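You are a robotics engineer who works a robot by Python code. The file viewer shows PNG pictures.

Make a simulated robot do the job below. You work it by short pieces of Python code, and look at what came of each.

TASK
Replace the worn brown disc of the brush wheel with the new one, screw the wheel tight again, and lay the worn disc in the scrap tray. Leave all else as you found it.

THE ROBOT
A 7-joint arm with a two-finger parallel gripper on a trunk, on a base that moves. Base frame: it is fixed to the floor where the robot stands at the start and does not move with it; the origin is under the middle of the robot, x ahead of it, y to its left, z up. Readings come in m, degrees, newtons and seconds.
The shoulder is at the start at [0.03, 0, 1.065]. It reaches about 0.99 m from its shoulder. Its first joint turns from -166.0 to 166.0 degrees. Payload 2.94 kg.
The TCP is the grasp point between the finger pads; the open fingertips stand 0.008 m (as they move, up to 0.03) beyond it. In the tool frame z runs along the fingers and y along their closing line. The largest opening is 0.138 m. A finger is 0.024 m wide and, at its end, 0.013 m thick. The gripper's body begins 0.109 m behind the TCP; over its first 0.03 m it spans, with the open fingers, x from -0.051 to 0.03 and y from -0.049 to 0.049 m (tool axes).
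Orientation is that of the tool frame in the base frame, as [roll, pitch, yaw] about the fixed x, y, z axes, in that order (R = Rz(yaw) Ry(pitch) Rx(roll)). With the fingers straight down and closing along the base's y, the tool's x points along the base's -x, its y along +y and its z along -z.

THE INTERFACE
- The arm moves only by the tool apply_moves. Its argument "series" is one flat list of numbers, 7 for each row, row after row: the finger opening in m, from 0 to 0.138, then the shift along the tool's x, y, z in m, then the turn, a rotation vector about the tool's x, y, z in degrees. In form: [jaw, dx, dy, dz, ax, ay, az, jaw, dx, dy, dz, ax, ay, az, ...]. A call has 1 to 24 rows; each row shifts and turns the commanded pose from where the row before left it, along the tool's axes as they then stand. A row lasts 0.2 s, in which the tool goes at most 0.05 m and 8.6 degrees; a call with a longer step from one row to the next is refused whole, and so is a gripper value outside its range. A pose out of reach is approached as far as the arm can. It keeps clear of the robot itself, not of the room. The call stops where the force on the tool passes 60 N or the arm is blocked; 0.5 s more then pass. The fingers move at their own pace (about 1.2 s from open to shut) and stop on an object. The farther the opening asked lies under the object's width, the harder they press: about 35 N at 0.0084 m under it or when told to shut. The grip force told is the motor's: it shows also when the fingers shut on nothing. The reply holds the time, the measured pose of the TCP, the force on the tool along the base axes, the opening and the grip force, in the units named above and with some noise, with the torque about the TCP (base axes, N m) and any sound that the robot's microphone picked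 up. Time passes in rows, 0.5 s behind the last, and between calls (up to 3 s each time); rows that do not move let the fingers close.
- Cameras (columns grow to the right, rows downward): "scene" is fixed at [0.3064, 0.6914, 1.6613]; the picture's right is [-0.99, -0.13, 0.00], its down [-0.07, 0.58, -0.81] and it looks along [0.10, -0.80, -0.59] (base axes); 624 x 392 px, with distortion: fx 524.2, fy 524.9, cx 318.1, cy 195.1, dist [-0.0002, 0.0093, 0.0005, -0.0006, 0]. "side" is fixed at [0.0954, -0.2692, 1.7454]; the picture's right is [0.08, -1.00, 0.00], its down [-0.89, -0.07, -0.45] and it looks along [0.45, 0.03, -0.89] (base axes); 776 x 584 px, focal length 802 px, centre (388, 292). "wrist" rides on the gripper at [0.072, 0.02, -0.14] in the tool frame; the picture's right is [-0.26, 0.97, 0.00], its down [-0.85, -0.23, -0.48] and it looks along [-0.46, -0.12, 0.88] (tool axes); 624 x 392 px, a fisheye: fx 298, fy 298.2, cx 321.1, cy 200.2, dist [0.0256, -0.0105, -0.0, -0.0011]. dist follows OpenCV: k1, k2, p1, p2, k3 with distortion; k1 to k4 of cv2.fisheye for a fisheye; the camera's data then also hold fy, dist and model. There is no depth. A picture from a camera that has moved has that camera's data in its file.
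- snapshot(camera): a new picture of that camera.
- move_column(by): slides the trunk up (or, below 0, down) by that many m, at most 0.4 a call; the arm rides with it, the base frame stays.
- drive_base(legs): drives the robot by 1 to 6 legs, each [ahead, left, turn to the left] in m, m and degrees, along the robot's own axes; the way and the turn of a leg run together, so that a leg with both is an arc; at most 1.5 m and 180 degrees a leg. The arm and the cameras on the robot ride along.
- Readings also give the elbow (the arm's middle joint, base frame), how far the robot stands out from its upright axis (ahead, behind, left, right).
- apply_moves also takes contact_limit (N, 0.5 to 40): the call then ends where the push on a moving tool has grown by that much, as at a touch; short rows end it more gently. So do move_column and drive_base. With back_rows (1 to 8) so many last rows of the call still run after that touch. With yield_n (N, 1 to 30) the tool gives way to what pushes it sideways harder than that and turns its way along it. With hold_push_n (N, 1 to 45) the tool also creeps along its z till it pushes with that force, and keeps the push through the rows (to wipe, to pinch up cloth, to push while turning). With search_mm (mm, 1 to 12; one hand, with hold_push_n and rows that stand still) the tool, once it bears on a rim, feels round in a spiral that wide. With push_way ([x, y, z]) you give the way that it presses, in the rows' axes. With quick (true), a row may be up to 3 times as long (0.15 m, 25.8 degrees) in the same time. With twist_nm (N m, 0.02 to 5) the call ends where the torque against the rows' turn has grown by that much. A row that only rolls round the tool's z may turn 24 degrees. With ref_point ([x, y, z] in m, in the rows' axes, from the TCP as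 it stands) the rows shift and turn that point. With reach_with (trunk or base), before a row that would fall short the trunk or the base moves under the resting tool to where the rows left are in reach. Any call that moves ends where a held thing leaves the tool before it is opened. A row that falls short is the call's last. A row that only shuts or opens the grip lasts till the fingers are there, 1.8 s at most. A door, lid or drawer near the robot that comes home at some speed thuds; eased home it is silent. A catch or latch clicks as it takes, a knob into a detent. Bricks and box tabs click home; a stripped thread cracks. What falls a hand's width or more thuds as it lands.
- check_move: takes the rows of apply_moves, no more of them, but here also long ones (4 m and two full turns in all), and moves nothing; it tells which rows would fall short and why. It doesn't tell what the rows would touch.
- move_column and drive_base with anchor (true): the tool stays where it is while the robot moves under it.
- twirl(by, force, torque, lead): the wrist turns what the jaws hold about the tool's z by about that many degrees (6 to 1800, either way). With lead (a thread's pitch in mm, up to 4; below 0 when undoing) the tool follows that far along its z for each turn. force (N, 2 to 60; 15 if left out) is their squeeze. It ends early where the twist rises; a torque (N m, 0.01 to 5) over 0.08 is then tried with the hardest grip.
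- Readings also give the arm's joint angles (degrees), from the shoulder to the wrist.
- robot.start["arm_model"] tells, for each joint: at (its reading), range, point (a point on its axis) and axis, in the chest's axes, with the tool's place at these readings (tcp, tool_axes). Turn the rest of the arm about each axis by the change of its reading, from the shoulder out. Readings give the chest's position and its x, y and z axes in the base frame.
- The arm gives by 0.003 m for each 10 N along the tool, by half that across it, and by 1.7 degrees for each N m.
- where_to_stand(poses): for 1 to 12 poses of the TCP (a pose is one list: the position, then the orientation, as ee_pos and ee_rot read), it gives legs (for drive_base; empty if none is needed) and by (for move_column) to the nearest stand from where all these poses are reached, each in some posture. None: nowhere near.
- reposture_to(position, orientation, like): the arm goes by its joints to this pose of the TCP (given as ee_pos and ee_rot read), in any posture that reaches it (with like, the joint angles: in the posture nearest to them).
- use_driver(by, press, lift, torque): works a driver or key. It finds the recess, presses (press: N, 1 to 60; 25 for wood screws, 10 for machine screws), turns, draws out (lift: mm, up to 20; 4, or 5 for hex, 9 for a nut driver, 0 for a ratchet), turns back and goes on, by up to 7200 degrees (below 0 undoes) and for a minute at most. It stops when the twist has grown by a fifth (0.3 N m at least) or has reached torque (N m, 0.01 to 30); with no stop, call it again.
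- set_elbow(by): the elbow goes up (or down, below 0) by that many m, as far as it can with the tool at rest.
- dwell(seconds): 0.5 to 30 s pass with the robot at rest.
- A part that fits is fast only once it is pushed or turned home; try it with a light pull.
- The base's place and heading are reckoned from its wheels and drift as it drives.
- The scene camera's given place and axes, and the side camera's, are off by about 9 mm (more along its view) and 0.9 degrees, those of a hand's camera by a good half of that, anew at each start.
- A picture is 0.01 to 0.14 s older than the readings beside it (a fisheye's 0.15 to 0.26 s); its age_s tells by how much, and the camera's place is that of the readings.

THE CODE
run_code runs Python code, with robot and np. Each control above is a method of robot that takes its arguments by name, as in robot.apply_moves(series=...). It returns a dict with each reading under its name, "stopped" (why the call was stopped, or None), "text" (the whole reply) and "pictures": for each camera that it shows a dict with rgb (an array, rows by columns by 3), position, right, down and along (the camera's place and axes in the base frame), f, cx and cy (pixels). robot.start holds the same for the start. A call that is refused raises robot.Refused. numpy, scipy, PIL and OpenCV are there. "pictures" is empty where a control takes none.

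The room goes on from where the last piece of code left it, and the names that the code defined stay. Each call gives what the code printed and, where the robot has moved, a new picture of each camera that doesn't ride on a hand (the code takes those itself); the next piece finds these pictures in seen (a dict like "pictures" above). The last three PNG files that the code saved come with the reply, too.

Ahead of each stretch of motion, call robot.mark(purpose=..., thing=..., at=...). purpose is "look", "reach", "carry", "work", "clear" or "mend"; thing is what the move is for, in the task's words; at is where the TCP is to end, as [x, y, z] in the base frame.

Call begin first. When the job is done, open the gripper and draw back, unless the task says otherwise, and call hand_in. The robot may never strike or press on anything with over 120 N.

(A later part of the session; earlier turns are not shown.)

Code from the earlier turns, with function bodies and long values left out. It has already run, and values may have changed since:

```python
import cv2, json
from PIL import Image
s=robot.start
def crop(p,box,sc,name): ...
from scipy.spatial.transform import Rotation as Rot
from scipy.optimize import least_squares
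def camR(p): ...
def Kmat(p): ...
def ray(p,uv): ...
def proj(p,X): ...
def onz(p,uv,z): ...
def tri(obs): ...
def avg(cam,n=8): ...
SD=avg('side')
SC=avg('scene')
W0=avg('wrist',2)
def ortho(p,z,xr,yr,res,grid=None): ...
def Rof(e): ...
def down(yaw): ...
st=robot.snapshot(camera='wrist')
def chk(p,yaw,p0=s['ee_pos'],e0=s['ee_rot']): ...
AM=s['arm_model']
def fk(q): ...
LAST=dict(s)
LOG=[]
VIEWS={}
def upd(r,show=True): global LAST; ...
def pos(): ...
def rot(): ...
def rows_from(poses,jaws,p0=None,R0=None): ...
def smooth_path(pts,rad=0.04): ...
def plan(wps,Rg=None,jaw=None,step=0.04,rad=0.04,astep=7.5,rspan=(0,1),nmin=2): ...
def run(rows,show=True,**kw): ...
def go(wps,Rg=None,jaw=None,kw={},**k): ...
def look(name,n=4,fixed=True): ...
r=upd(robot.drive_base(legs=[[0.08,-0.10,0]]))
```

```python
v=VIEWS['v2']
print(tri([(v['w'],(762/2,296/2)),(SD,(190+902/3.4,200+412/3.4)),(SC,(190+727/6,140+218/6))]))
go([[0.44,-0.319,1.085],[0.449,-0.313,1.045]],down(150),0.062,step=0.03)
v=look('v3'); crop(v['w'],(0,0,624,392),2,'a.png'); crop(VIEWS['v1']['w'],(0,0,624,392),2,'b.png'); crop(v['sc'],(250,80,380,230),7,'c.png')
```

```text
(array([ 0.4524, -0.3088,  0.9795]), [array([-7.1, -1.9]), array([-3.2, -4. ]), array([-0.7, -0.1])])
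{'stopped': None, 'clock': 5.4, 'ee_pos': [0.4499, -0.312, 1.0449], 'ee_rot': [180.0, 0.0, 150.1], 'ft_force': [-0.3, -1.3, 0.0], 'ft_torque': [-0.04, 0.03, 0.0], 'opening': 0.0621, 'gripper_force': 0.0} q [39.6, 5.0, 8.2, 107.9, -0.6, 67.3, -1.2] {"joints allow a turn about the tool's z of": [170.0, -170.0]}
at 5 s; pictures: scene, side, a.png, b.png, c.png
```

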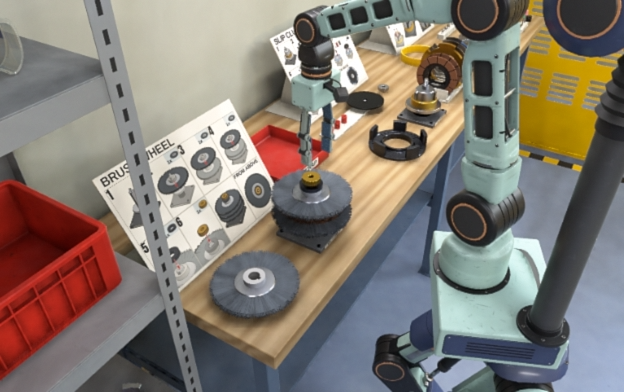

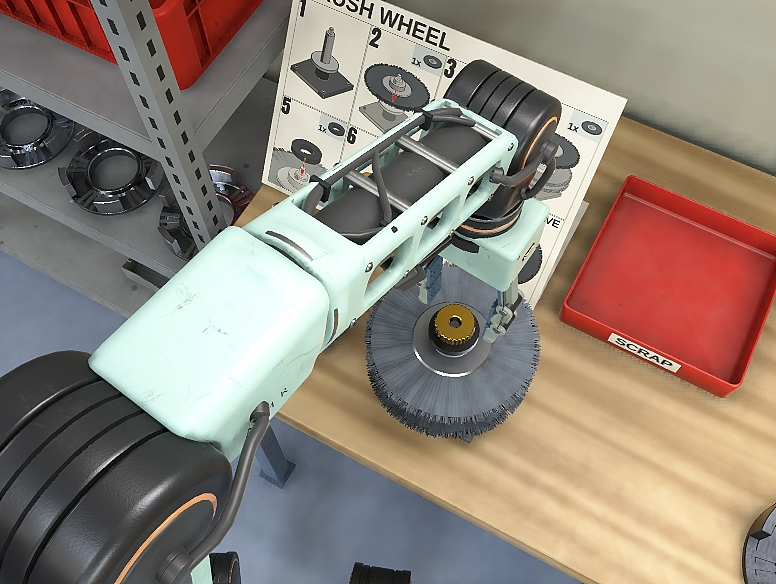

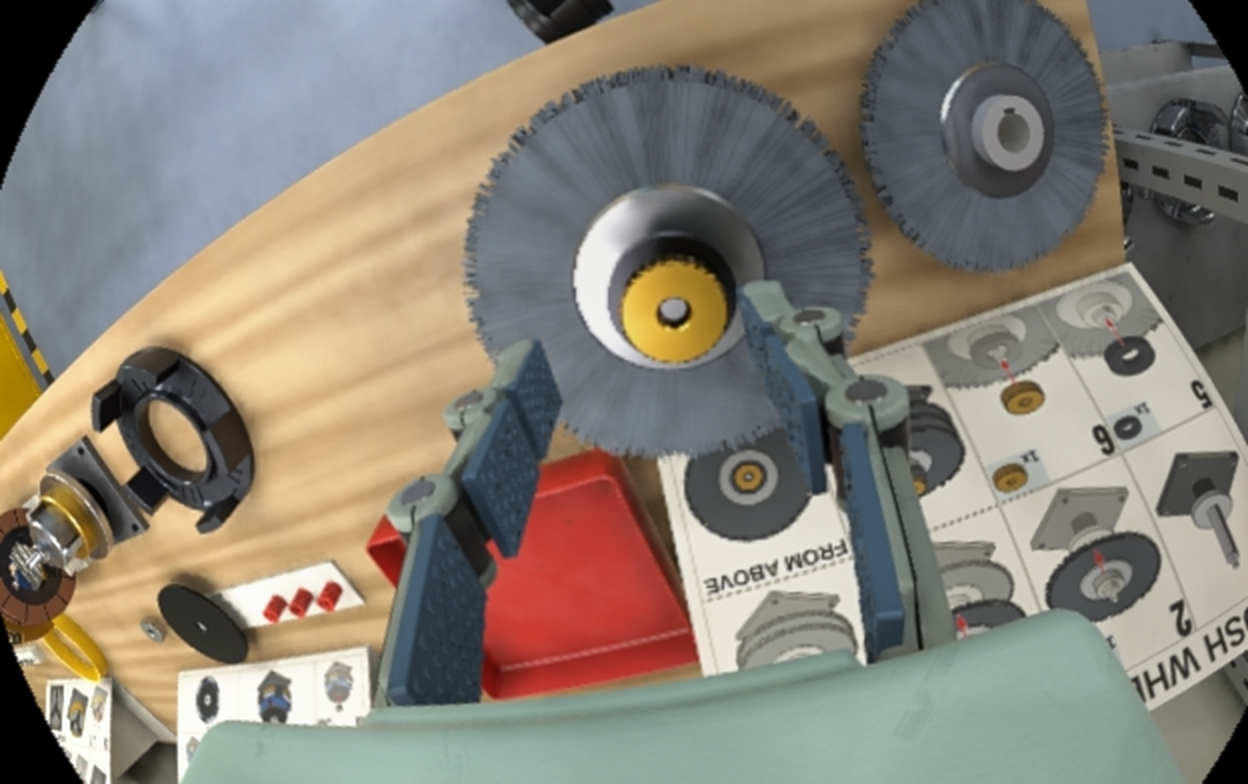

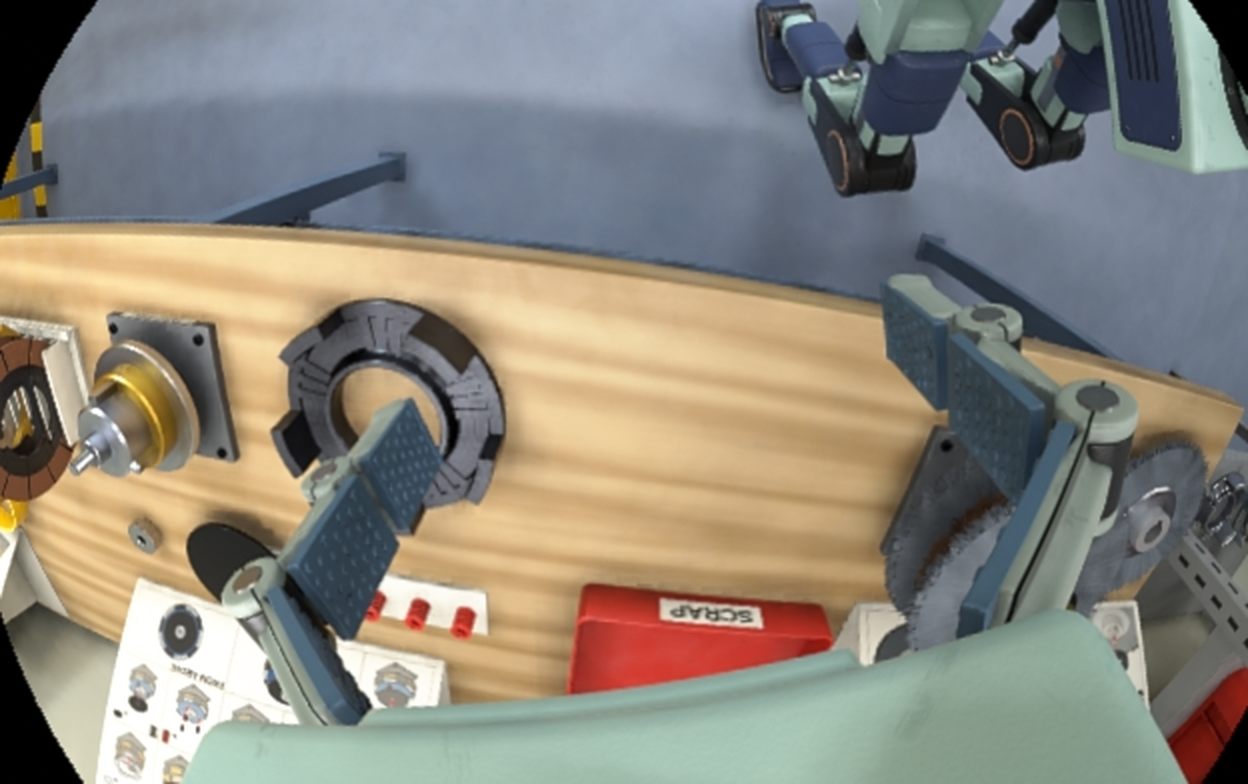

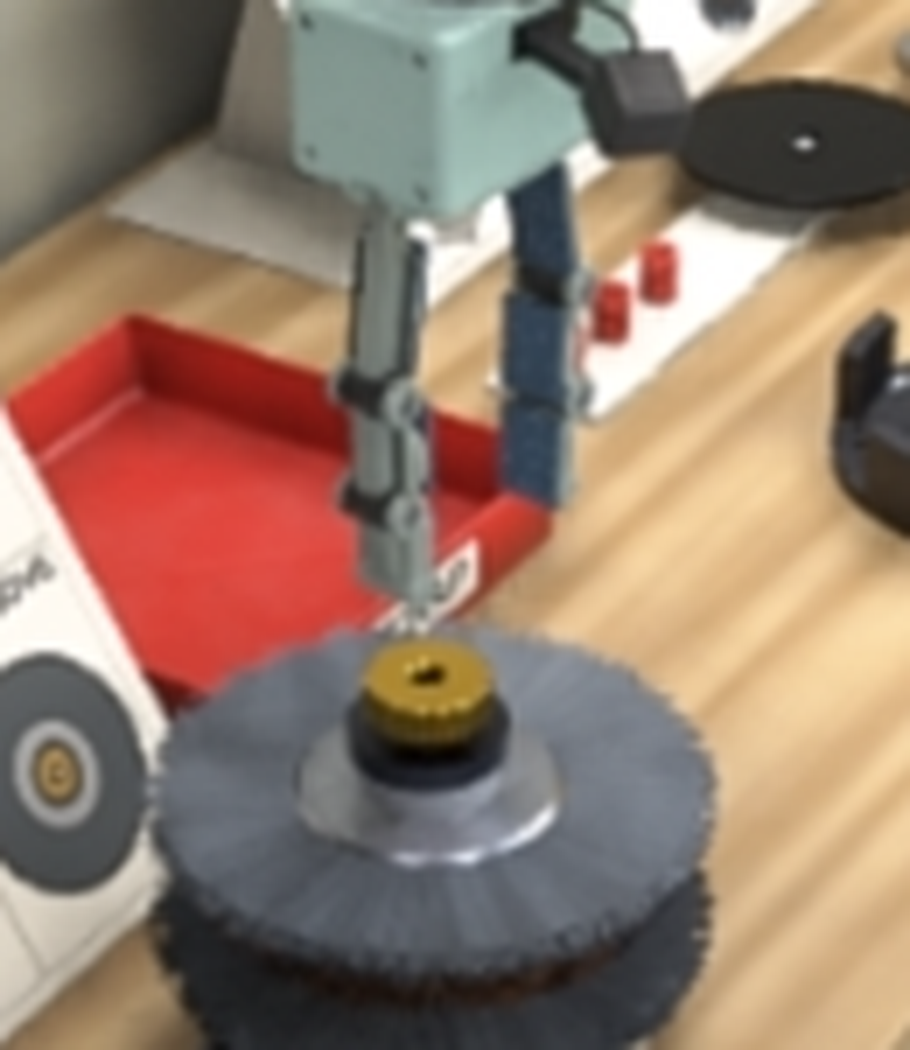

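```python
def tiles(items,name,size=400,cols=3):
    # items: (picture, centre, halfwidth[, points])
    ims=[]
    for it in items:
        p,c,h=it[:3]; x0=int(round(c[0]-h));y0=int(round(c[1]-h)); sc=size/(2*h)
        im=np.array(Image.fromarray(p['rgb']).crop((x0,y0,x0+2*h,y0+2*h)).resize((size,size),Image.BICUBIC))
        stp=5 if h<=20 else 10 if h<=50 else 20
        for x in range(-(-x0//stp)*stp,x0+2*h,stp):
            cv2.line(im,(int((x-x0)*sc),0),(int((x-x0)*sc),6),(255,0,0),1)
            if x%(2*stp)==0: cv2.putText(im,str(x),(int((x-x0)*sc)-12,18),0,0.4,(255,0,0),1)
        for y in range(-(-y0//stp)*stp,y0+2*h,stp):
            cv2.line(im,(0,int((y-y0)*sc)),(6,int((y-y0)*sc)),(255,0,0),1)
            if y%(2*stp)==0: cv2.putText(im,str(y),(8,int((y-y0)*sc)+4),0,0.4,(255,0,0),1)
        if len(it)>3:
            for q in np.array(it[3]).reshape(-1,2): cv2.circle(im,(int(round((q[0]-x0)*sc-.5)),int(round((q[1]-y0)*sc-.5))),1,(0,255,0),-1)
        ims.append(im)
    while len(ims)%cols: ims.append(np.zeros_like(ims[0]))
    Image.fromarray(np.vstack([np.hstack(ims[i:i+cols]) for i in range(0,len(ims),cols)])).save(name)
V=VIEWS
tiles([(V['v1']['w'],(210,215),25),(V['v2']['w'],(260,190),25),(V['v3']['w'],(270,185),25),
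       (V['v1']['w'],(450,155),25),(V['v2']['w'],(390,155),25),(V['v3']['w'],(380,155),25)],'a.png')
tiles([(V['v2']['sd'],(455,300),20),(V['v2']['sd'],(530,355),20),(V['v2']['sc'],(335,125),20),
       (V['v3']['sd'],(430,290),20),(V['v3']['sd'],(490,335),20),(V['v3']['sc'],(317,155),20)],'b.png')
crop(V['v3']['w'],(280,85,400,195),9,'c.png')
for k in V:
    w=V[k]['w'];R=V[k]['R'];print(k,R.inv().apply(w['position']-V[k]['pos']),R.inv().apply(camR(w).T).ravel())
```

```text
start [ 0.0722  0.0187 -0.1383] [-0.261   0.9654  0.0005 -0.8485 -0.2291 -0.4772 -0.4604 -0.125   0.8789]
v1 [ 0.0707  0.017  -0.1384] [-0.2602  0.9656 -0.0016 -0.8487 -0.2295 -0.4766 -0.4604 -0.1227  0.8792]
v2 [ 0.0703  0.0203 -0.1388] [-0.2635  0.9647 -0.0011 -0.8484 -0.2323 -0.4756 -0.4591 -0.1243  0.8797]
v3 [ 0.0714  0.0191 -0.1381] [-0.261   0.9653 -0.0036 -0.8502 -0.2316 -0.4728 -0.4572 -0.1203  0.8812]
at 5 s; pictures: a.png, b.png, c.png
```

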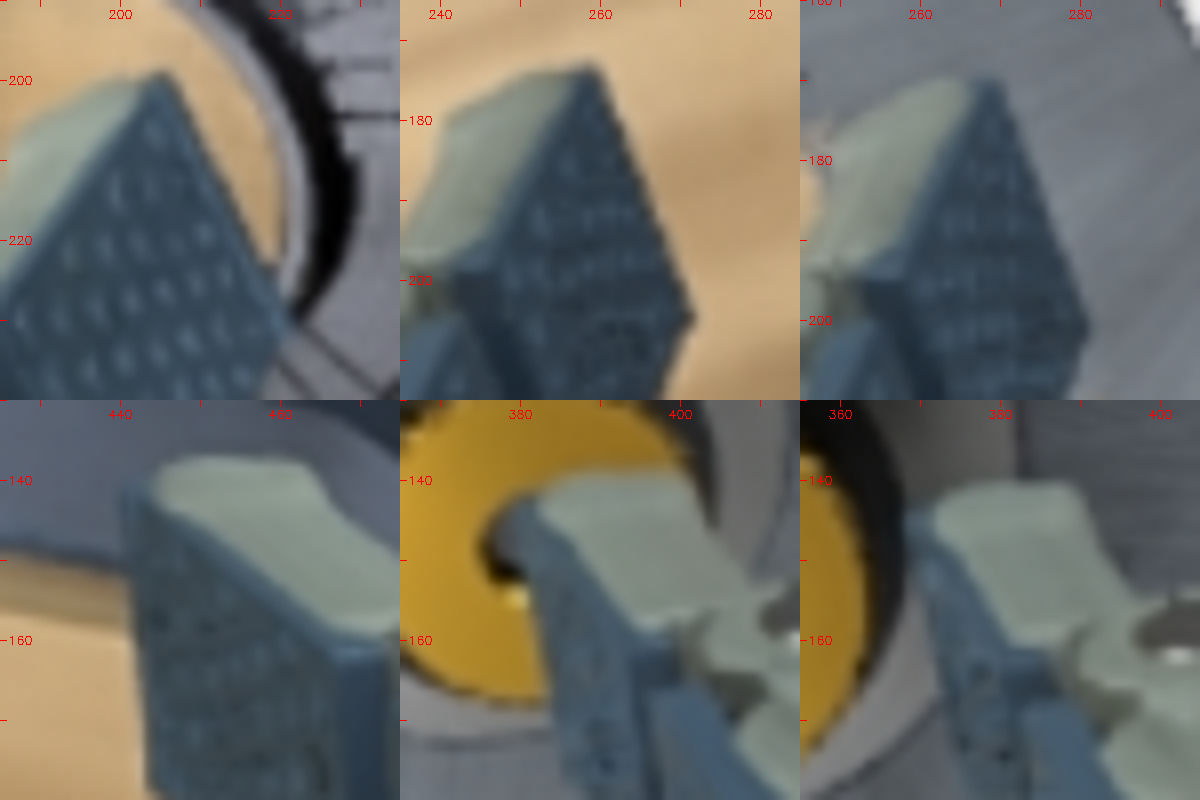

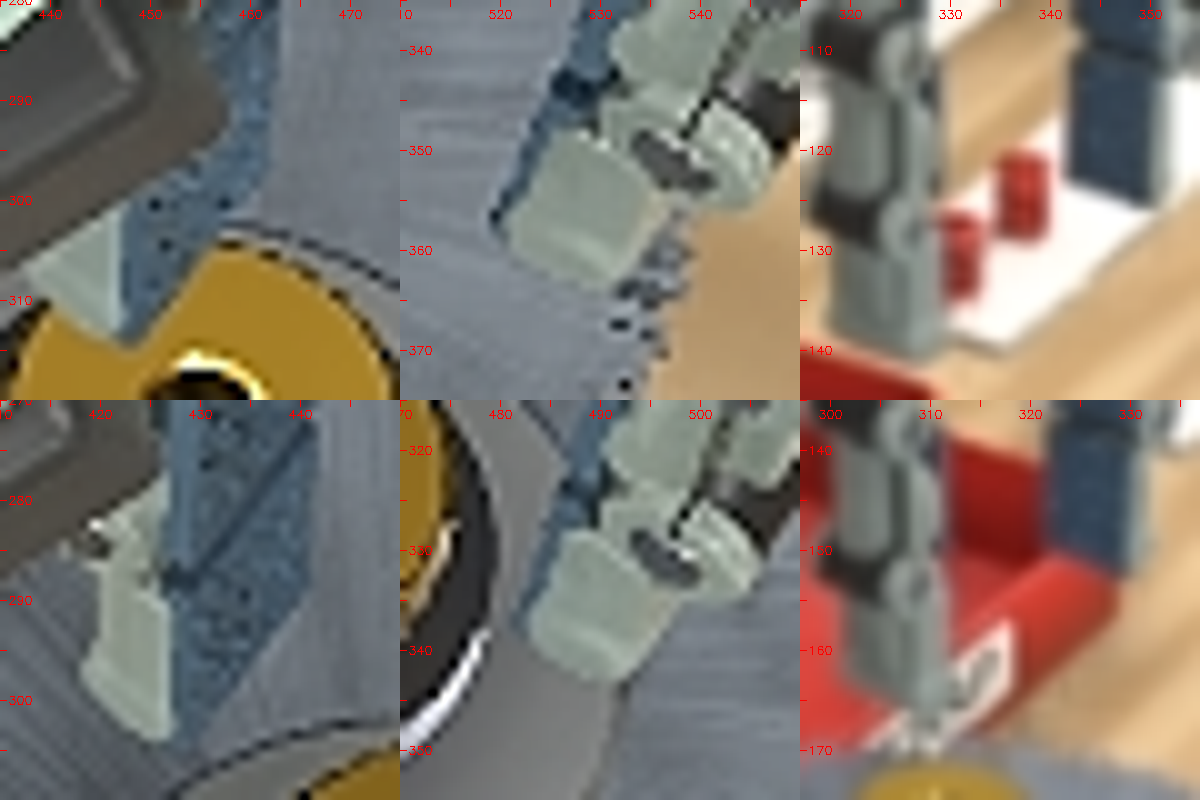

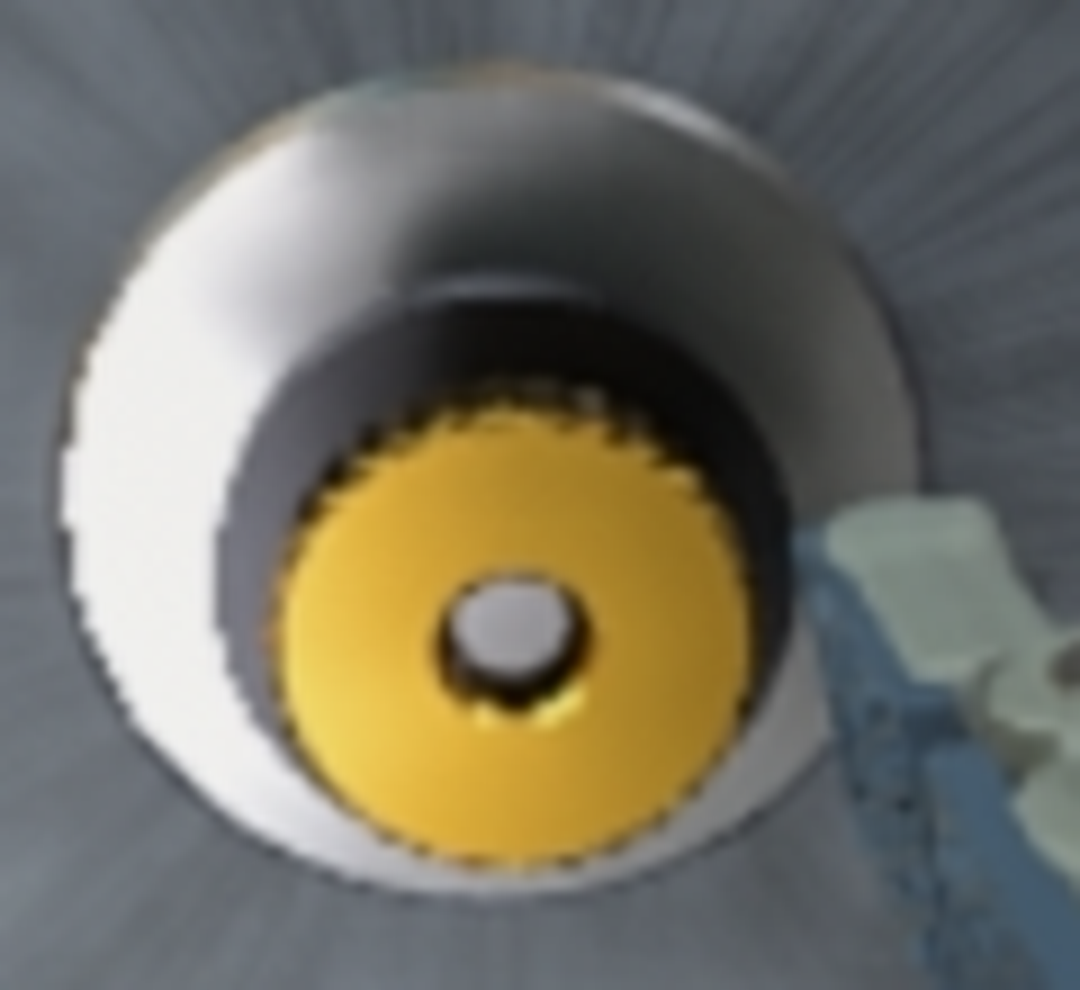

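```python
ps=[robot.snapshot(camera='wrist')['pictures']['wrist'] for i in range(6)]
for p in ps: print(p['position'],p['along'],p['right'])
# landmarks (rough pixel positions)
L0={'nut':{'sd':(455.3,321.2),'sc':(311.2,176.3),'v2':(381,148),'v3':(337,156)},
'hub':{'sd':(283.2,282.6),'sc':(254.2,275.7),'v1':(577,264),'v2':(513,75),'v3':(506.5,66.5)},
'pcen':{'sd':(507,253),'sc':(258,190),'v2':(398,221.5),'v3':(374,238.5)},
'pnut':{'sd':(371.5,179),'sc':(202.5,229),'v2':(516,189),'v3':(511,200)},
'pbl':{'sd':(262,182),'v1':(569,301),'v2':(564,131),'v3':(566,132)},
'blk':{'sc':(364.8,100.3),'v2':(127,301),'v3':(101,313.5)},
'snut':{'sc':(383.5,86.5),'v1':(71,270),'v2':(99,304),'v3':(75.5,315.5),'start':(69,297)},
}
def pic(k): return SD if k=='sd' else SC if k=='sc' else V[k]['w']
it=[(pic(k),uv,20) for n in ('nut','hub') for k,uv in L0[n].items()]
tiles(it,'a.png',400,3)
it=[(pic(k),uv,10) for n in ('pcen','pnut','pbl','blk','snut') for k,uv in L0[n].items()]
tiles([(a,b,c,[b]) for a,b,c in it],'b.png',240,4)
```

```text
[ 0.3975 -0.2598  1.183 ] [ 0.3364 -0.3322 -0.8812] [0.7075 0.7067 0.0036]
[ 0.3975 -0.2598  1.183 ] [ 0.3364 -0.3322 -0.8812] [0.7075 0.7067 0.0036]
[ 0.3975 -0.2598  1.183 ] [ 0.3364 -0.3322 -0.8812] [0.7075 0.7067 0.0036]
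[ 0.3975 -0.2598  1.183 ] [ 0.3364 -0.3322 -0.8812] [0.7075 0.7067 0.0036]
[ 0.3975 -0.2598  1.183 ] [ 0.3364 -0.3322 -0.8812] [0.7075 0.7067 0.0036]
[ 0.3975 -0.2598  1.183 ] [ 0.3364 -0.3322 -0.8812] [0.7075 0.7067 0.0036]
at 5 s; pictures: a.png, b.png
```

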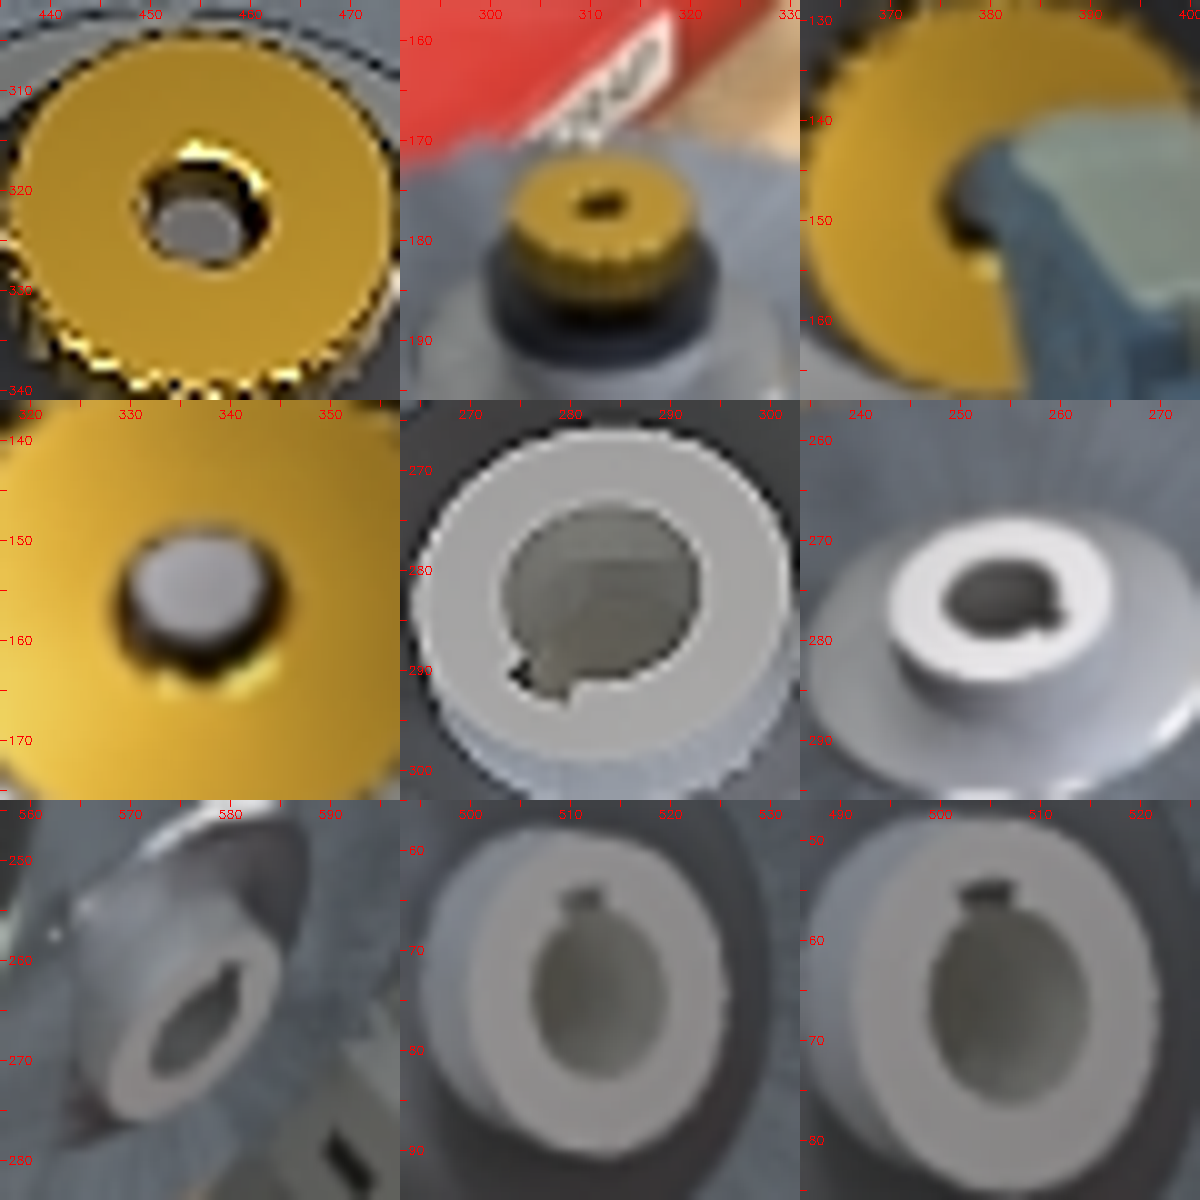

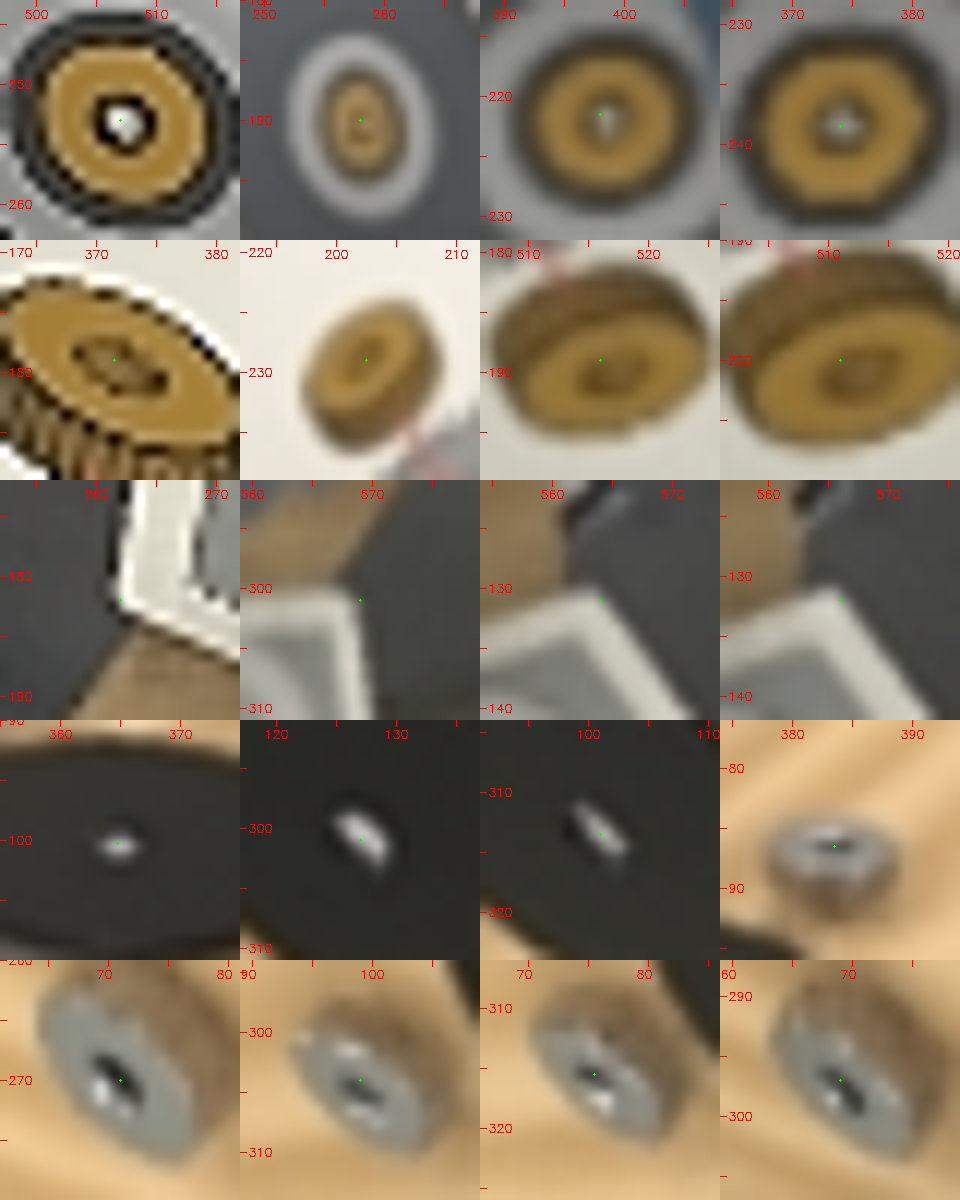

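```python
LM={'nut':{'sd':(455.4,321.8),'sc':(311.1,176.6),'v2':(381.7,147.7),'v3':(337.1,156.6)},
'hub':{'sd':(283.1,282.3),'sc':(254.1,275.8),'v1':(576.4,266.4),'v2':(512.9,74.4),'v3':(506.7,66.5)},
'pcen':{'sd':(507.3,253.3),'sc':(258.1,190.3),'v2':(398.4,222.0),'v3':(374.2,238.4)},
'pnut':{'sd':(372.0,179.6),'sc':(202.3,228.6),'v2':(517,190),'v3':(512.5,201.3)},
'pbl':{'sd':(261.5,182.6),'v1':(568.4,300.0),'v2':(563.6,129.7),'v3':(565.7,130.6)},
'blk':{'sc':(364.8,100.4),'v2':(127.1,300.7),'v3':(101.1,313.3)},
'snut':{'sc':(383.4,86.5),'v1':(70.7,270),'v2':(99,304.7),'v3':(75.6,316.1),'start':(68.8,297.7)},
'tcor':{'sd':(150,342.2),'sc':(275,360),'start':(585.5,244.5),'v1':(621.5,203.5)},
'bhole':{'start':(416.5,274),'v1':(473,223)},
'chole':{'start':(87,223),'v1':(99.3,169.8),'v2':(70.3,215.5),'v3':(40.8,225.8)},
'chole2':{'start':(101.5,267.5),'v1':(110.7,226.7),'v2':(95.7,252),'v3':(68.5,262.5)},
}
# fingertip corners: view, camera, sign x, sign y, pixel, sigma
FT=[('v1','w',1,-1,(205.6,198.8),.5),('v1','w',-1,-1,(221.5,231.0),.5),('v1','w',1,1,(440,140.2),.5),('v1','w',-1,1,(443.3,177.5),.8),
('v2','w',1,-1,(259.3,173.0),.5),('v2','w',-1,-1,(271.8,204.8),.5),('v2','w',1,1,(379.5,141.8),1.),
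('v3','w',1,-1,(269.4,169.6),.5),('v3','w',-1,-1,(281.2,201.0),.5),('v3','w',1,1,(368.1,143.9),.5),
('v2','sd',1,1,(448.8,314.8),.7),('v2','sd',-1,1,(461.5,298.5),1),('v2','sd',1,-1,(519,357.5),.7),
('v3','sd',1,1,(429.3,305.3),.7),('v3','sd',-1,1,(441,290),1),('v3','sd',1,-1,(481,337.8),.7),
('v2','sc',-1,-1,(341.4,122.8),.5),('v2','sc',1,-1,(349.8,125.8),.5),('v3','sc',-1,-1,(321.8,149.8),.5),('v3','sc',1,-1,(329.3,153),.5)]
def mk(p,o,R):
    q=dict(p);M=R.as_matrix();q['position']=np.array(o);q['right'],q['down'],q['along']=M[:,0],M[:,1],M[:,2];return q
def BA(names,verbose=True):
    mp=np.mean([V[k]['R'].inv().apply(V[k]['w']['position']-V[k]['pos']) for k in V],0)
    mR=Rot.concatenate([V[k]['R'].inv()*Rot.from_matrix(camR(V[k]['w'])) for k in V]).mean()
    pri={}
    for k in names:
        R2=Rot.from_matrix(camR(V[k]['w']))*mR.inv(); Rm=Rot.concatenate([R2,V[k]['R']]).mean()
        pri[k]=((V[k]['w']['position']-R2.apply(mp)+V[k]['pos'])/2,Rm)
    lms=list(LM); X0=[tri([(pic(k),uv) for k,uv in LM[n].items()])[0] for n in lms]
    fv=sorted({f[0] for f in FT}); nv=len(names)
    def unpack(x):
        C={};T={}
        C['sd']=mk(SD,SD['position']+x[0:3],Rot.from_rotvec(x[3:6])*Rot.from_matrix(camR(SD)))
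        C['sc']=mk(SC,SC['position']+x[6:9],Rot.from_rotvec(x[9:12])*Rot.from_matrix(camR(SC)))
        wp=mp+x[12:15];wR=Rot.from_rotvec(x[15:18])*mR
        for i,k in enumerate(names):
            d=x[18+6*i:24+6*i];p=pri[k][0]+d[:3];R=Rot.from_rotvec(d[3:])*pri[k][1];T[k]=(p,R)
            C[k]=mk(V[k]['w'],p+R.apply(wp),R*wR)
        o=18+6*nv;X=dict(zip(lms,x[o:o+3*len(lms)].reshape(-1,3)));o+=3*len(lms)
        return C,T,X,dict(zip(fv,x[o:o+len(fv)])),x[-2],x[-1],wp,wR
    def res(x,pr=False):
        C,T,X,tz,hw,dg,wp,wR=unpack(x);r=[x[0:3]/.008,x[3:6]/.011,x[6:9]/.008,x[9:12]/.011,x[12:15]/.004,x[15:18]/.007,[(hw-.0115)/.001,dg/.001]]
        for i,k in enumerate(names):
            d=x[18+6*i:24+6*i];r+=[d[:3]/(np.array([.004,.004,.0007]) if k=='start' else .0007),d[3:]/(np.array([.002,.002,.01]) if k=='start' else .002)]
        for n in lms:
            for k,uv in LM[n].items():
                e=proj(C[k],X[n])-uv;r.append(e/(0.7 if n in('tcor','pbl') else .35))
                if pr and np.abs(e).max()>.6: print(n,k,e)
        for k,c,sx,sy,uv,sg in FT:
            p,R=T[k];e=proj(C[k if c=='w' else c],p+R.apply([sx*hw,sy*(V[k]['open']/2+dg),tz[k]]))-uv;r.append(e/sg)
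            if pr and np.abs(e).max()>.6: print(k,c,sx,sy,e)
        return np.concatenate(r)
    x0=np.r_[np.zeros(18+6*nv),np.ravel(X0),[.02]*len(fv),.0115,0]
    so=least_squares(res,x0,x_scale=.001,loss='soft_l1',f_scale=1.5);res(so.x,verbose)
    sd=np.sqrt(np.diag(np.linalg.inv(so.jac.T@so.jac)))
    C,T,X,tz,hw,dg,wp,wR=unpack(so.x)
    print('cost',so.cost,len(so.fun)-len(x0));print(so.x[:18].reshape(3,6));print(sd[:18].reshape(3,6))
    for i,n in enumerate(lms): print(n,X[n],sd[18+6*nv+3*i:21+6*nv+3*i])
    print(tz,hw,dg,sd[-2-len(fv):])
    for k in names: print(k,T[k][0],T[k][1].as_euler('xyz',degrees=True))
    return dict(C=C,T=T,X=X,tz=tz,wp=wp,wR=wR,mp=mp,mR=mR,hw=hw,dg=dg)
B=BA(['start','v1','v2','v3'])
```

```text
tcor sc [-0.5789 -0.7344]
chole2 v3 [-0.9369  0.8564]
v2 w 1 1 [-0.612   0.6666]
v2 sd 1 1 [0.4067 0.84  ]
v2 sd -1 1 [ 0.9657 -1.2928]
v3 sd 1 1 [-0.8346  0.1369]
v3 sd -1 1 [-0.1496 -1.3119]
cost 21.656771374857207 90
[[ 0.      0.001   0.0016  0.004  -0.0078  0.0018]
 [ 0.0037 -0.0028 -0.002   0.0125 -0.0051  0.0054]
 [-0.0005  0.0001 -0.      0.0049  0.0006  0.0029]]
[[0.0028 0.0033 0.0044 0.004  0.0037 0.0029]
 [0.0037 0.0053 0.0054 0.0037 0.004  0.0026]
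 [0.0006 0.0007 0.0035 0.0035 0.0034 0.0021]]
nut [ 0.4643 -0.3088  0.9603] [0.0008 0.0007 0.0042]
hub [ 0.5605 -0.0936  0.8377] [0.0013 0.0016 0.0046]
pcen [ 0.6142 -0.3763  0.8576] [0.0014 0.0012 0.0049]
pnut [ 0.7045 -0.1957  0.8707] [0.0018 0.0014 0.0048]
pbl [ 0.7346 -0.0336  0.803 ] [0.0031 0.0027 0.0058]
blk [ 0.3751 -1.0071  0.816 ] [0.002  0.0148 0.0095]
snut [ 0.3137 -1.1343  0.8128] [0.0021 0.005  0.0061]
tcor [0.4837 0.0766 0.7903] [0.0017 0.0025 0.0049]
bhole [ 0.3988 -0.3354  0.803 ] [0.004  0.0024 0.0063]
chole [ 0.1482 -0.8844  0.8059] [0.0015 0.0031 0.0055]
chole2 [ 0.2465 -0.9247  0.8085] [0.0017 0.0035 0.0056]
{'v1': np.float64(0.010861474727593683), 'v2': np.float64(0.02944530277913034), 'v3': np.float64(0.03149125391539472)} 0.011620802308001419 0.00023509096511646564 [0.0038 0.0039 0.0039 0.0001 0.0003]
start [ 0.0962 -0.4204  1.0314] [-179.9587    0.0301  179.9933]
v1 [ 0.1752 -0.523   1.0306] [-179.9859    0.0284  179.969 ]
v2 [ 0.4101 -0.3355  1.1001] [-179.5705    0.2273  150.079 ]
v3 [ 0.4501 -0.3113  1.0451] [179.8768  -0.0784 150.0533]
at 5 s; pictures: none, as the robot has not moved
```

```python
def fixz(B):
    dz=B['tz']['v1']-0.008
    for k in B['C']: B['C'][k]['position']=B['C'][k]['position']+[0,0,dz]
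    for k in B['X']: B['X'][k]=B['X'][k]+[0,0,dz]
    for k in B['tz']: B['tz'][k]-=dz
    B['wp']=B['wp']-[0,0,dz]
fixz(B);C=B['C'];print(B['X']['nut'],B['X']['hub'],B['X']['tcor'],B['tz'])
def circ(c,r,z,n=48):
    a=np.linspace(0,2*np.pi,n,endpoint=False);return np.c_[c[0]+r*np.cos(a),c[1]+r*np.sin(a),np.full(n,z)]
N=B['X']['nut'];H=B['X']['hub'];z=N[2]
M=np.vstack([circ(N,.022,z-.001),circ(N,.022,z-.014),circ(N,.028,z-.016),circ(N,.028,z-.028),circ(N,.045,z-.047,72),circ(N,.098,z-.050,120)])
z=H[2]
M2=np.vstack([circ(H,.024,z),circ(H,.0125,z),circ(H,.024,z-.014),circ(H,.045,z-.02,72),circ(H,.098,z-.023,120)])
tiles([(C['sd'],(453,338),45,proj(C['sd'],M)),(C['sc'],(311,188),24,proj(C['sc'],M)),(C['v3'],(335,140),55,proj(C['v3'],M)),(C['v2'],(375,135),45,proj(C['v2'],M))],'a.png',600,2)
tiles([(C['sd'],(284,288),42,proj(C['sd'],M2)),(C['sc'],(254,281),24,proj(C['sc'],M2)),(C['v3'],(500,66),38,proj(C['v3'],M2)),(C['v1'],(574,260),25,proj(C['v1'],M2))],'b.png',600,2)
```

```text
[ 0.4643 -0.3088  0.9632] [ 0.5605 -0.0936  0.8406] [0.4837 0.0766 0.7931] {'v1': np.float64(0.008), 'v2': np.float64(0.026583828051536657), 'v3': np.float64(0.02862977918780104)}
at 5 s; pictures: a.png, b.png
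```

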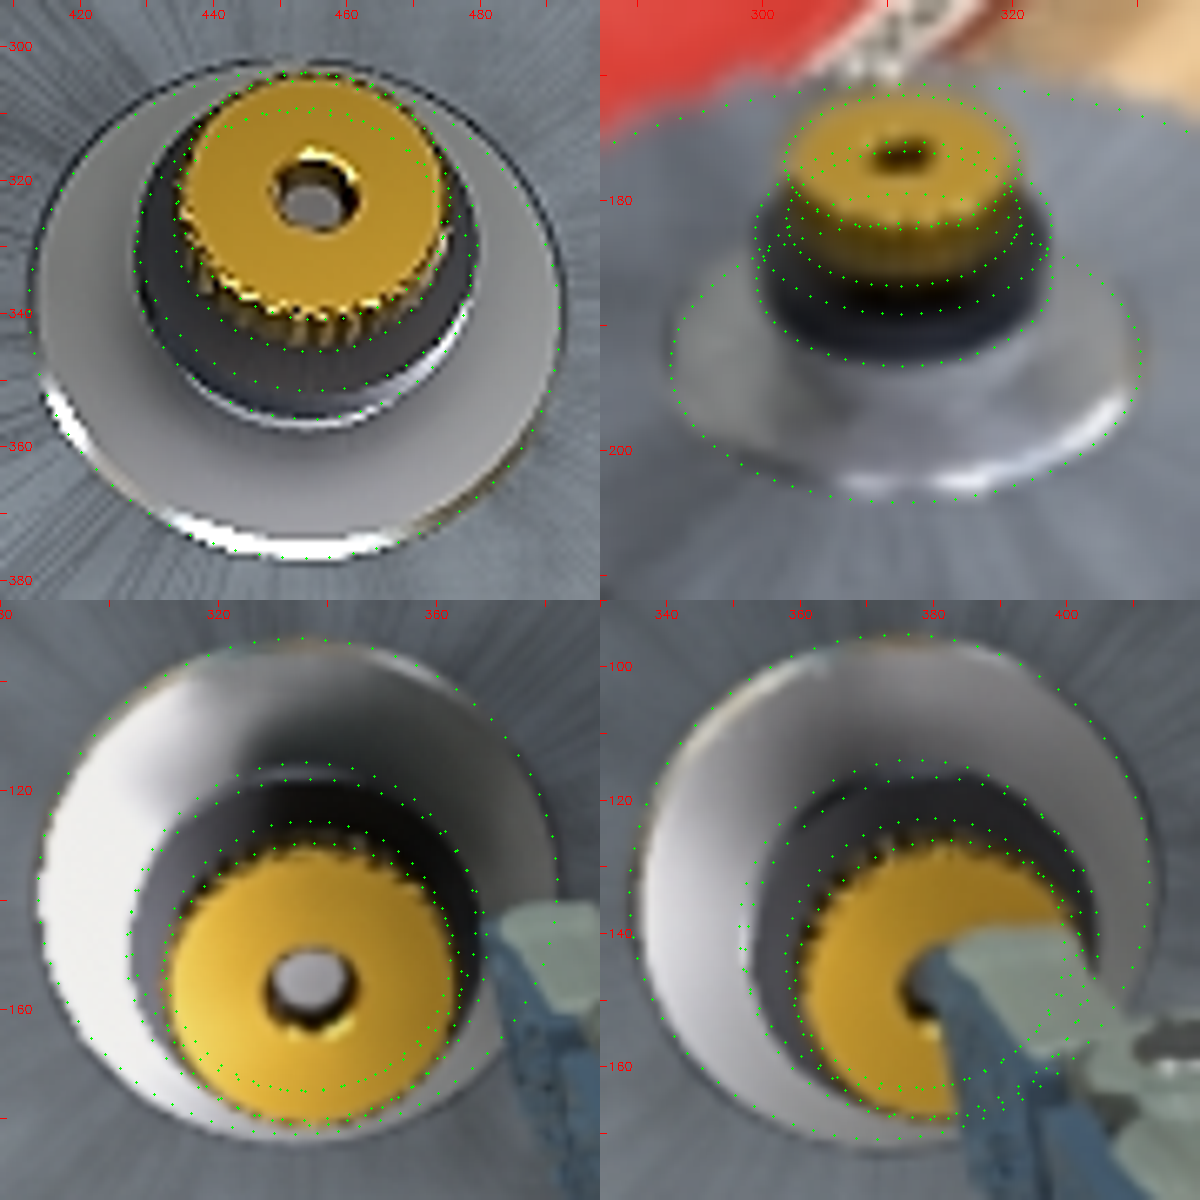

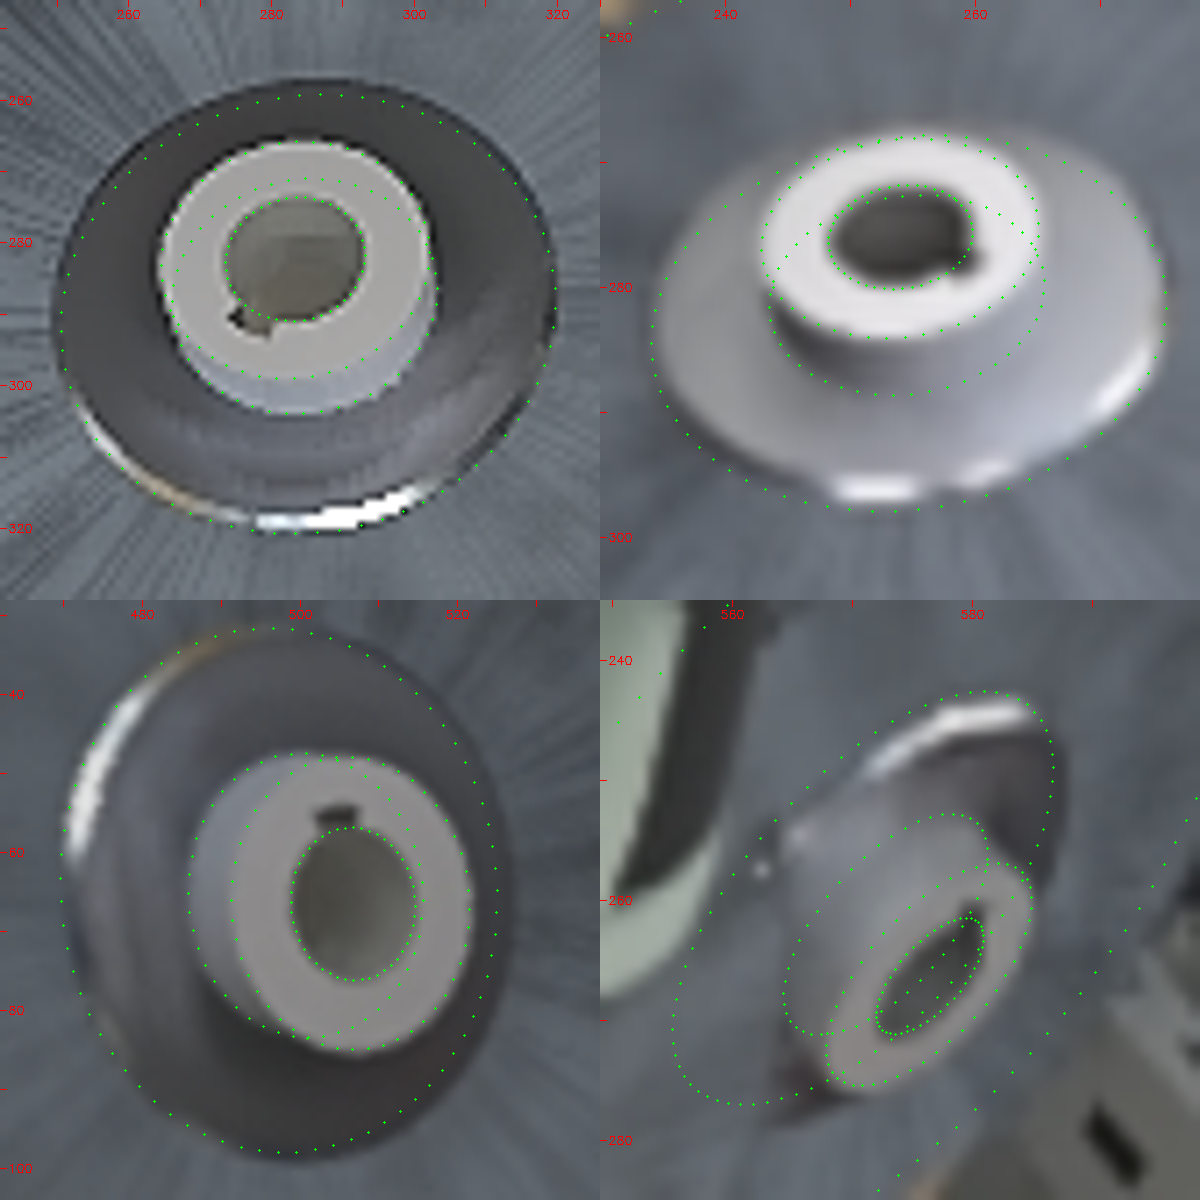

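```python
EST=[B['T']['v3'][0].copy(),B['T']['v3'][1]]
def pos(): return EST[0].copy()
def rot(): return EST[1]
def meas():
    w=robot.snapshot(camera='wrist')['pictures']['wrist']
    R2=Rot.from_matrix(camR(w))*B['mR'].inv();p2=w['position']-R2.apply(B['mp'])
    return (p2+np.array(LAST['ee_pos']))/2,Rot.concatenate([R2,Rof(LAST['ee_rot'])]).mean()
def sync(pred=None):
    p,R=meas()
    if pred is not None and np.linalg.norm(pred[0]-p)<.003 and (pred[1].inv()*R).magnitude()<.02:
        p=(p+pred[0])/2;R=Rot.concatenate([R,pred[1]]).mean()
    EST[0],EST[1]=p,R
def run(rows,show=True,**kw):
    rows=np.array(rows,float).reshape(-1,7);p,R=pos(),rot()
    for w in rows: p=p+R.apply(w[1:4]);R=R*Rot.from_rotvec(w[4:],degrees=True)
    for i in range(0,len(rows),24):
        r=upd(robot.apply_moves(series=[float(x) for x in rows[i:i+24].ravel()],**kw),show)
        if r['stopped']: break
    sync(None if r['stopped'] or 'yield_n' in kw or 'hold_push_n' in kw else (p,R))
    if show: print('  est',pos(),rot().as_euler('xyz',degrees=True))
    return r
def cal(name):
    v=V[name]; p,R=v['mpos'],v['mR']
    v['W']=mk(v['w'],p+R.apply(B['wp']),R*B['wR'])
    v['WT']=mk(v['w'],B['wp'],B['wR'])   # camera in the tool frame
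    if 'sd' in v:
        v['SD']=dict(B['C']['sd'],rgb=v['sd']['rgb']);v['SC']=dict(B['C']['sc'],rgb=v['sc']['rgb'])
    return v
def look(name,n=4):
    p,R=meas()
    V[name]={'w':avg('wrist',n),'pos':np.array(LAST['ee_pos']),'R':Rof(LAST['ee_rot']),'mpos':p,'mR':R,'open':LAST['opening'],'sd':avg('side',n),'sc':avg('scene',n)}
    return cal(name)
robot.mark(purpose='reach',thing='nut of the brush wheel',at=[0.4643,-0.3088,0.982])
go([[N[0],N[1],1.015],[N[0],N[1],0.982]],down(150),0.058,step=0.02)
v=look('v4')
z=N[2];M=np.vstack([circ(N,.0212,z-.001),circ(N,.0212,z-.014),circ(N,.0275,z-.015),circ(N,.0275,z-.028),circ(N,.045,z-.047,72),N])
tiles([(v['SD'],(453,328),55,proj(v['SD'],M)),(v['SC'],(311,180),24,proj(v['SC'],M)),(v['W'],(325,170),75,proj(v['W'],M)),(v['W'],proj(v['W'],N),20,proj(v['W'],M))],'a.png',600,2)
print(proj(v['W'],N))
```

```text
{'stopped': None, 'clock': 7.0, 'ee_pos': [0.4649, -0.3094, 0.9811], 'ee_rot': [180.0, -0.1, 150.1], 'ft_force': [-0.7, 0.5, -0.3], 'ft_torque': [0.0, 0.01, 0.0], 'opening': 0.0581, 'gripper_force': 0.1} q [38.0, 10.6, 8.3, 112.0, -1.6, 57.6, 0.9] {"joints allow a turn about the tool's z of": [170.0, -180.0]}
  est [ 0.4646 -0.3091  0.9819] [179.9687  -0.0784 150.0548]
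[322.7587 178.9796]
at 7 s; pictures: scene, side, a.png
```

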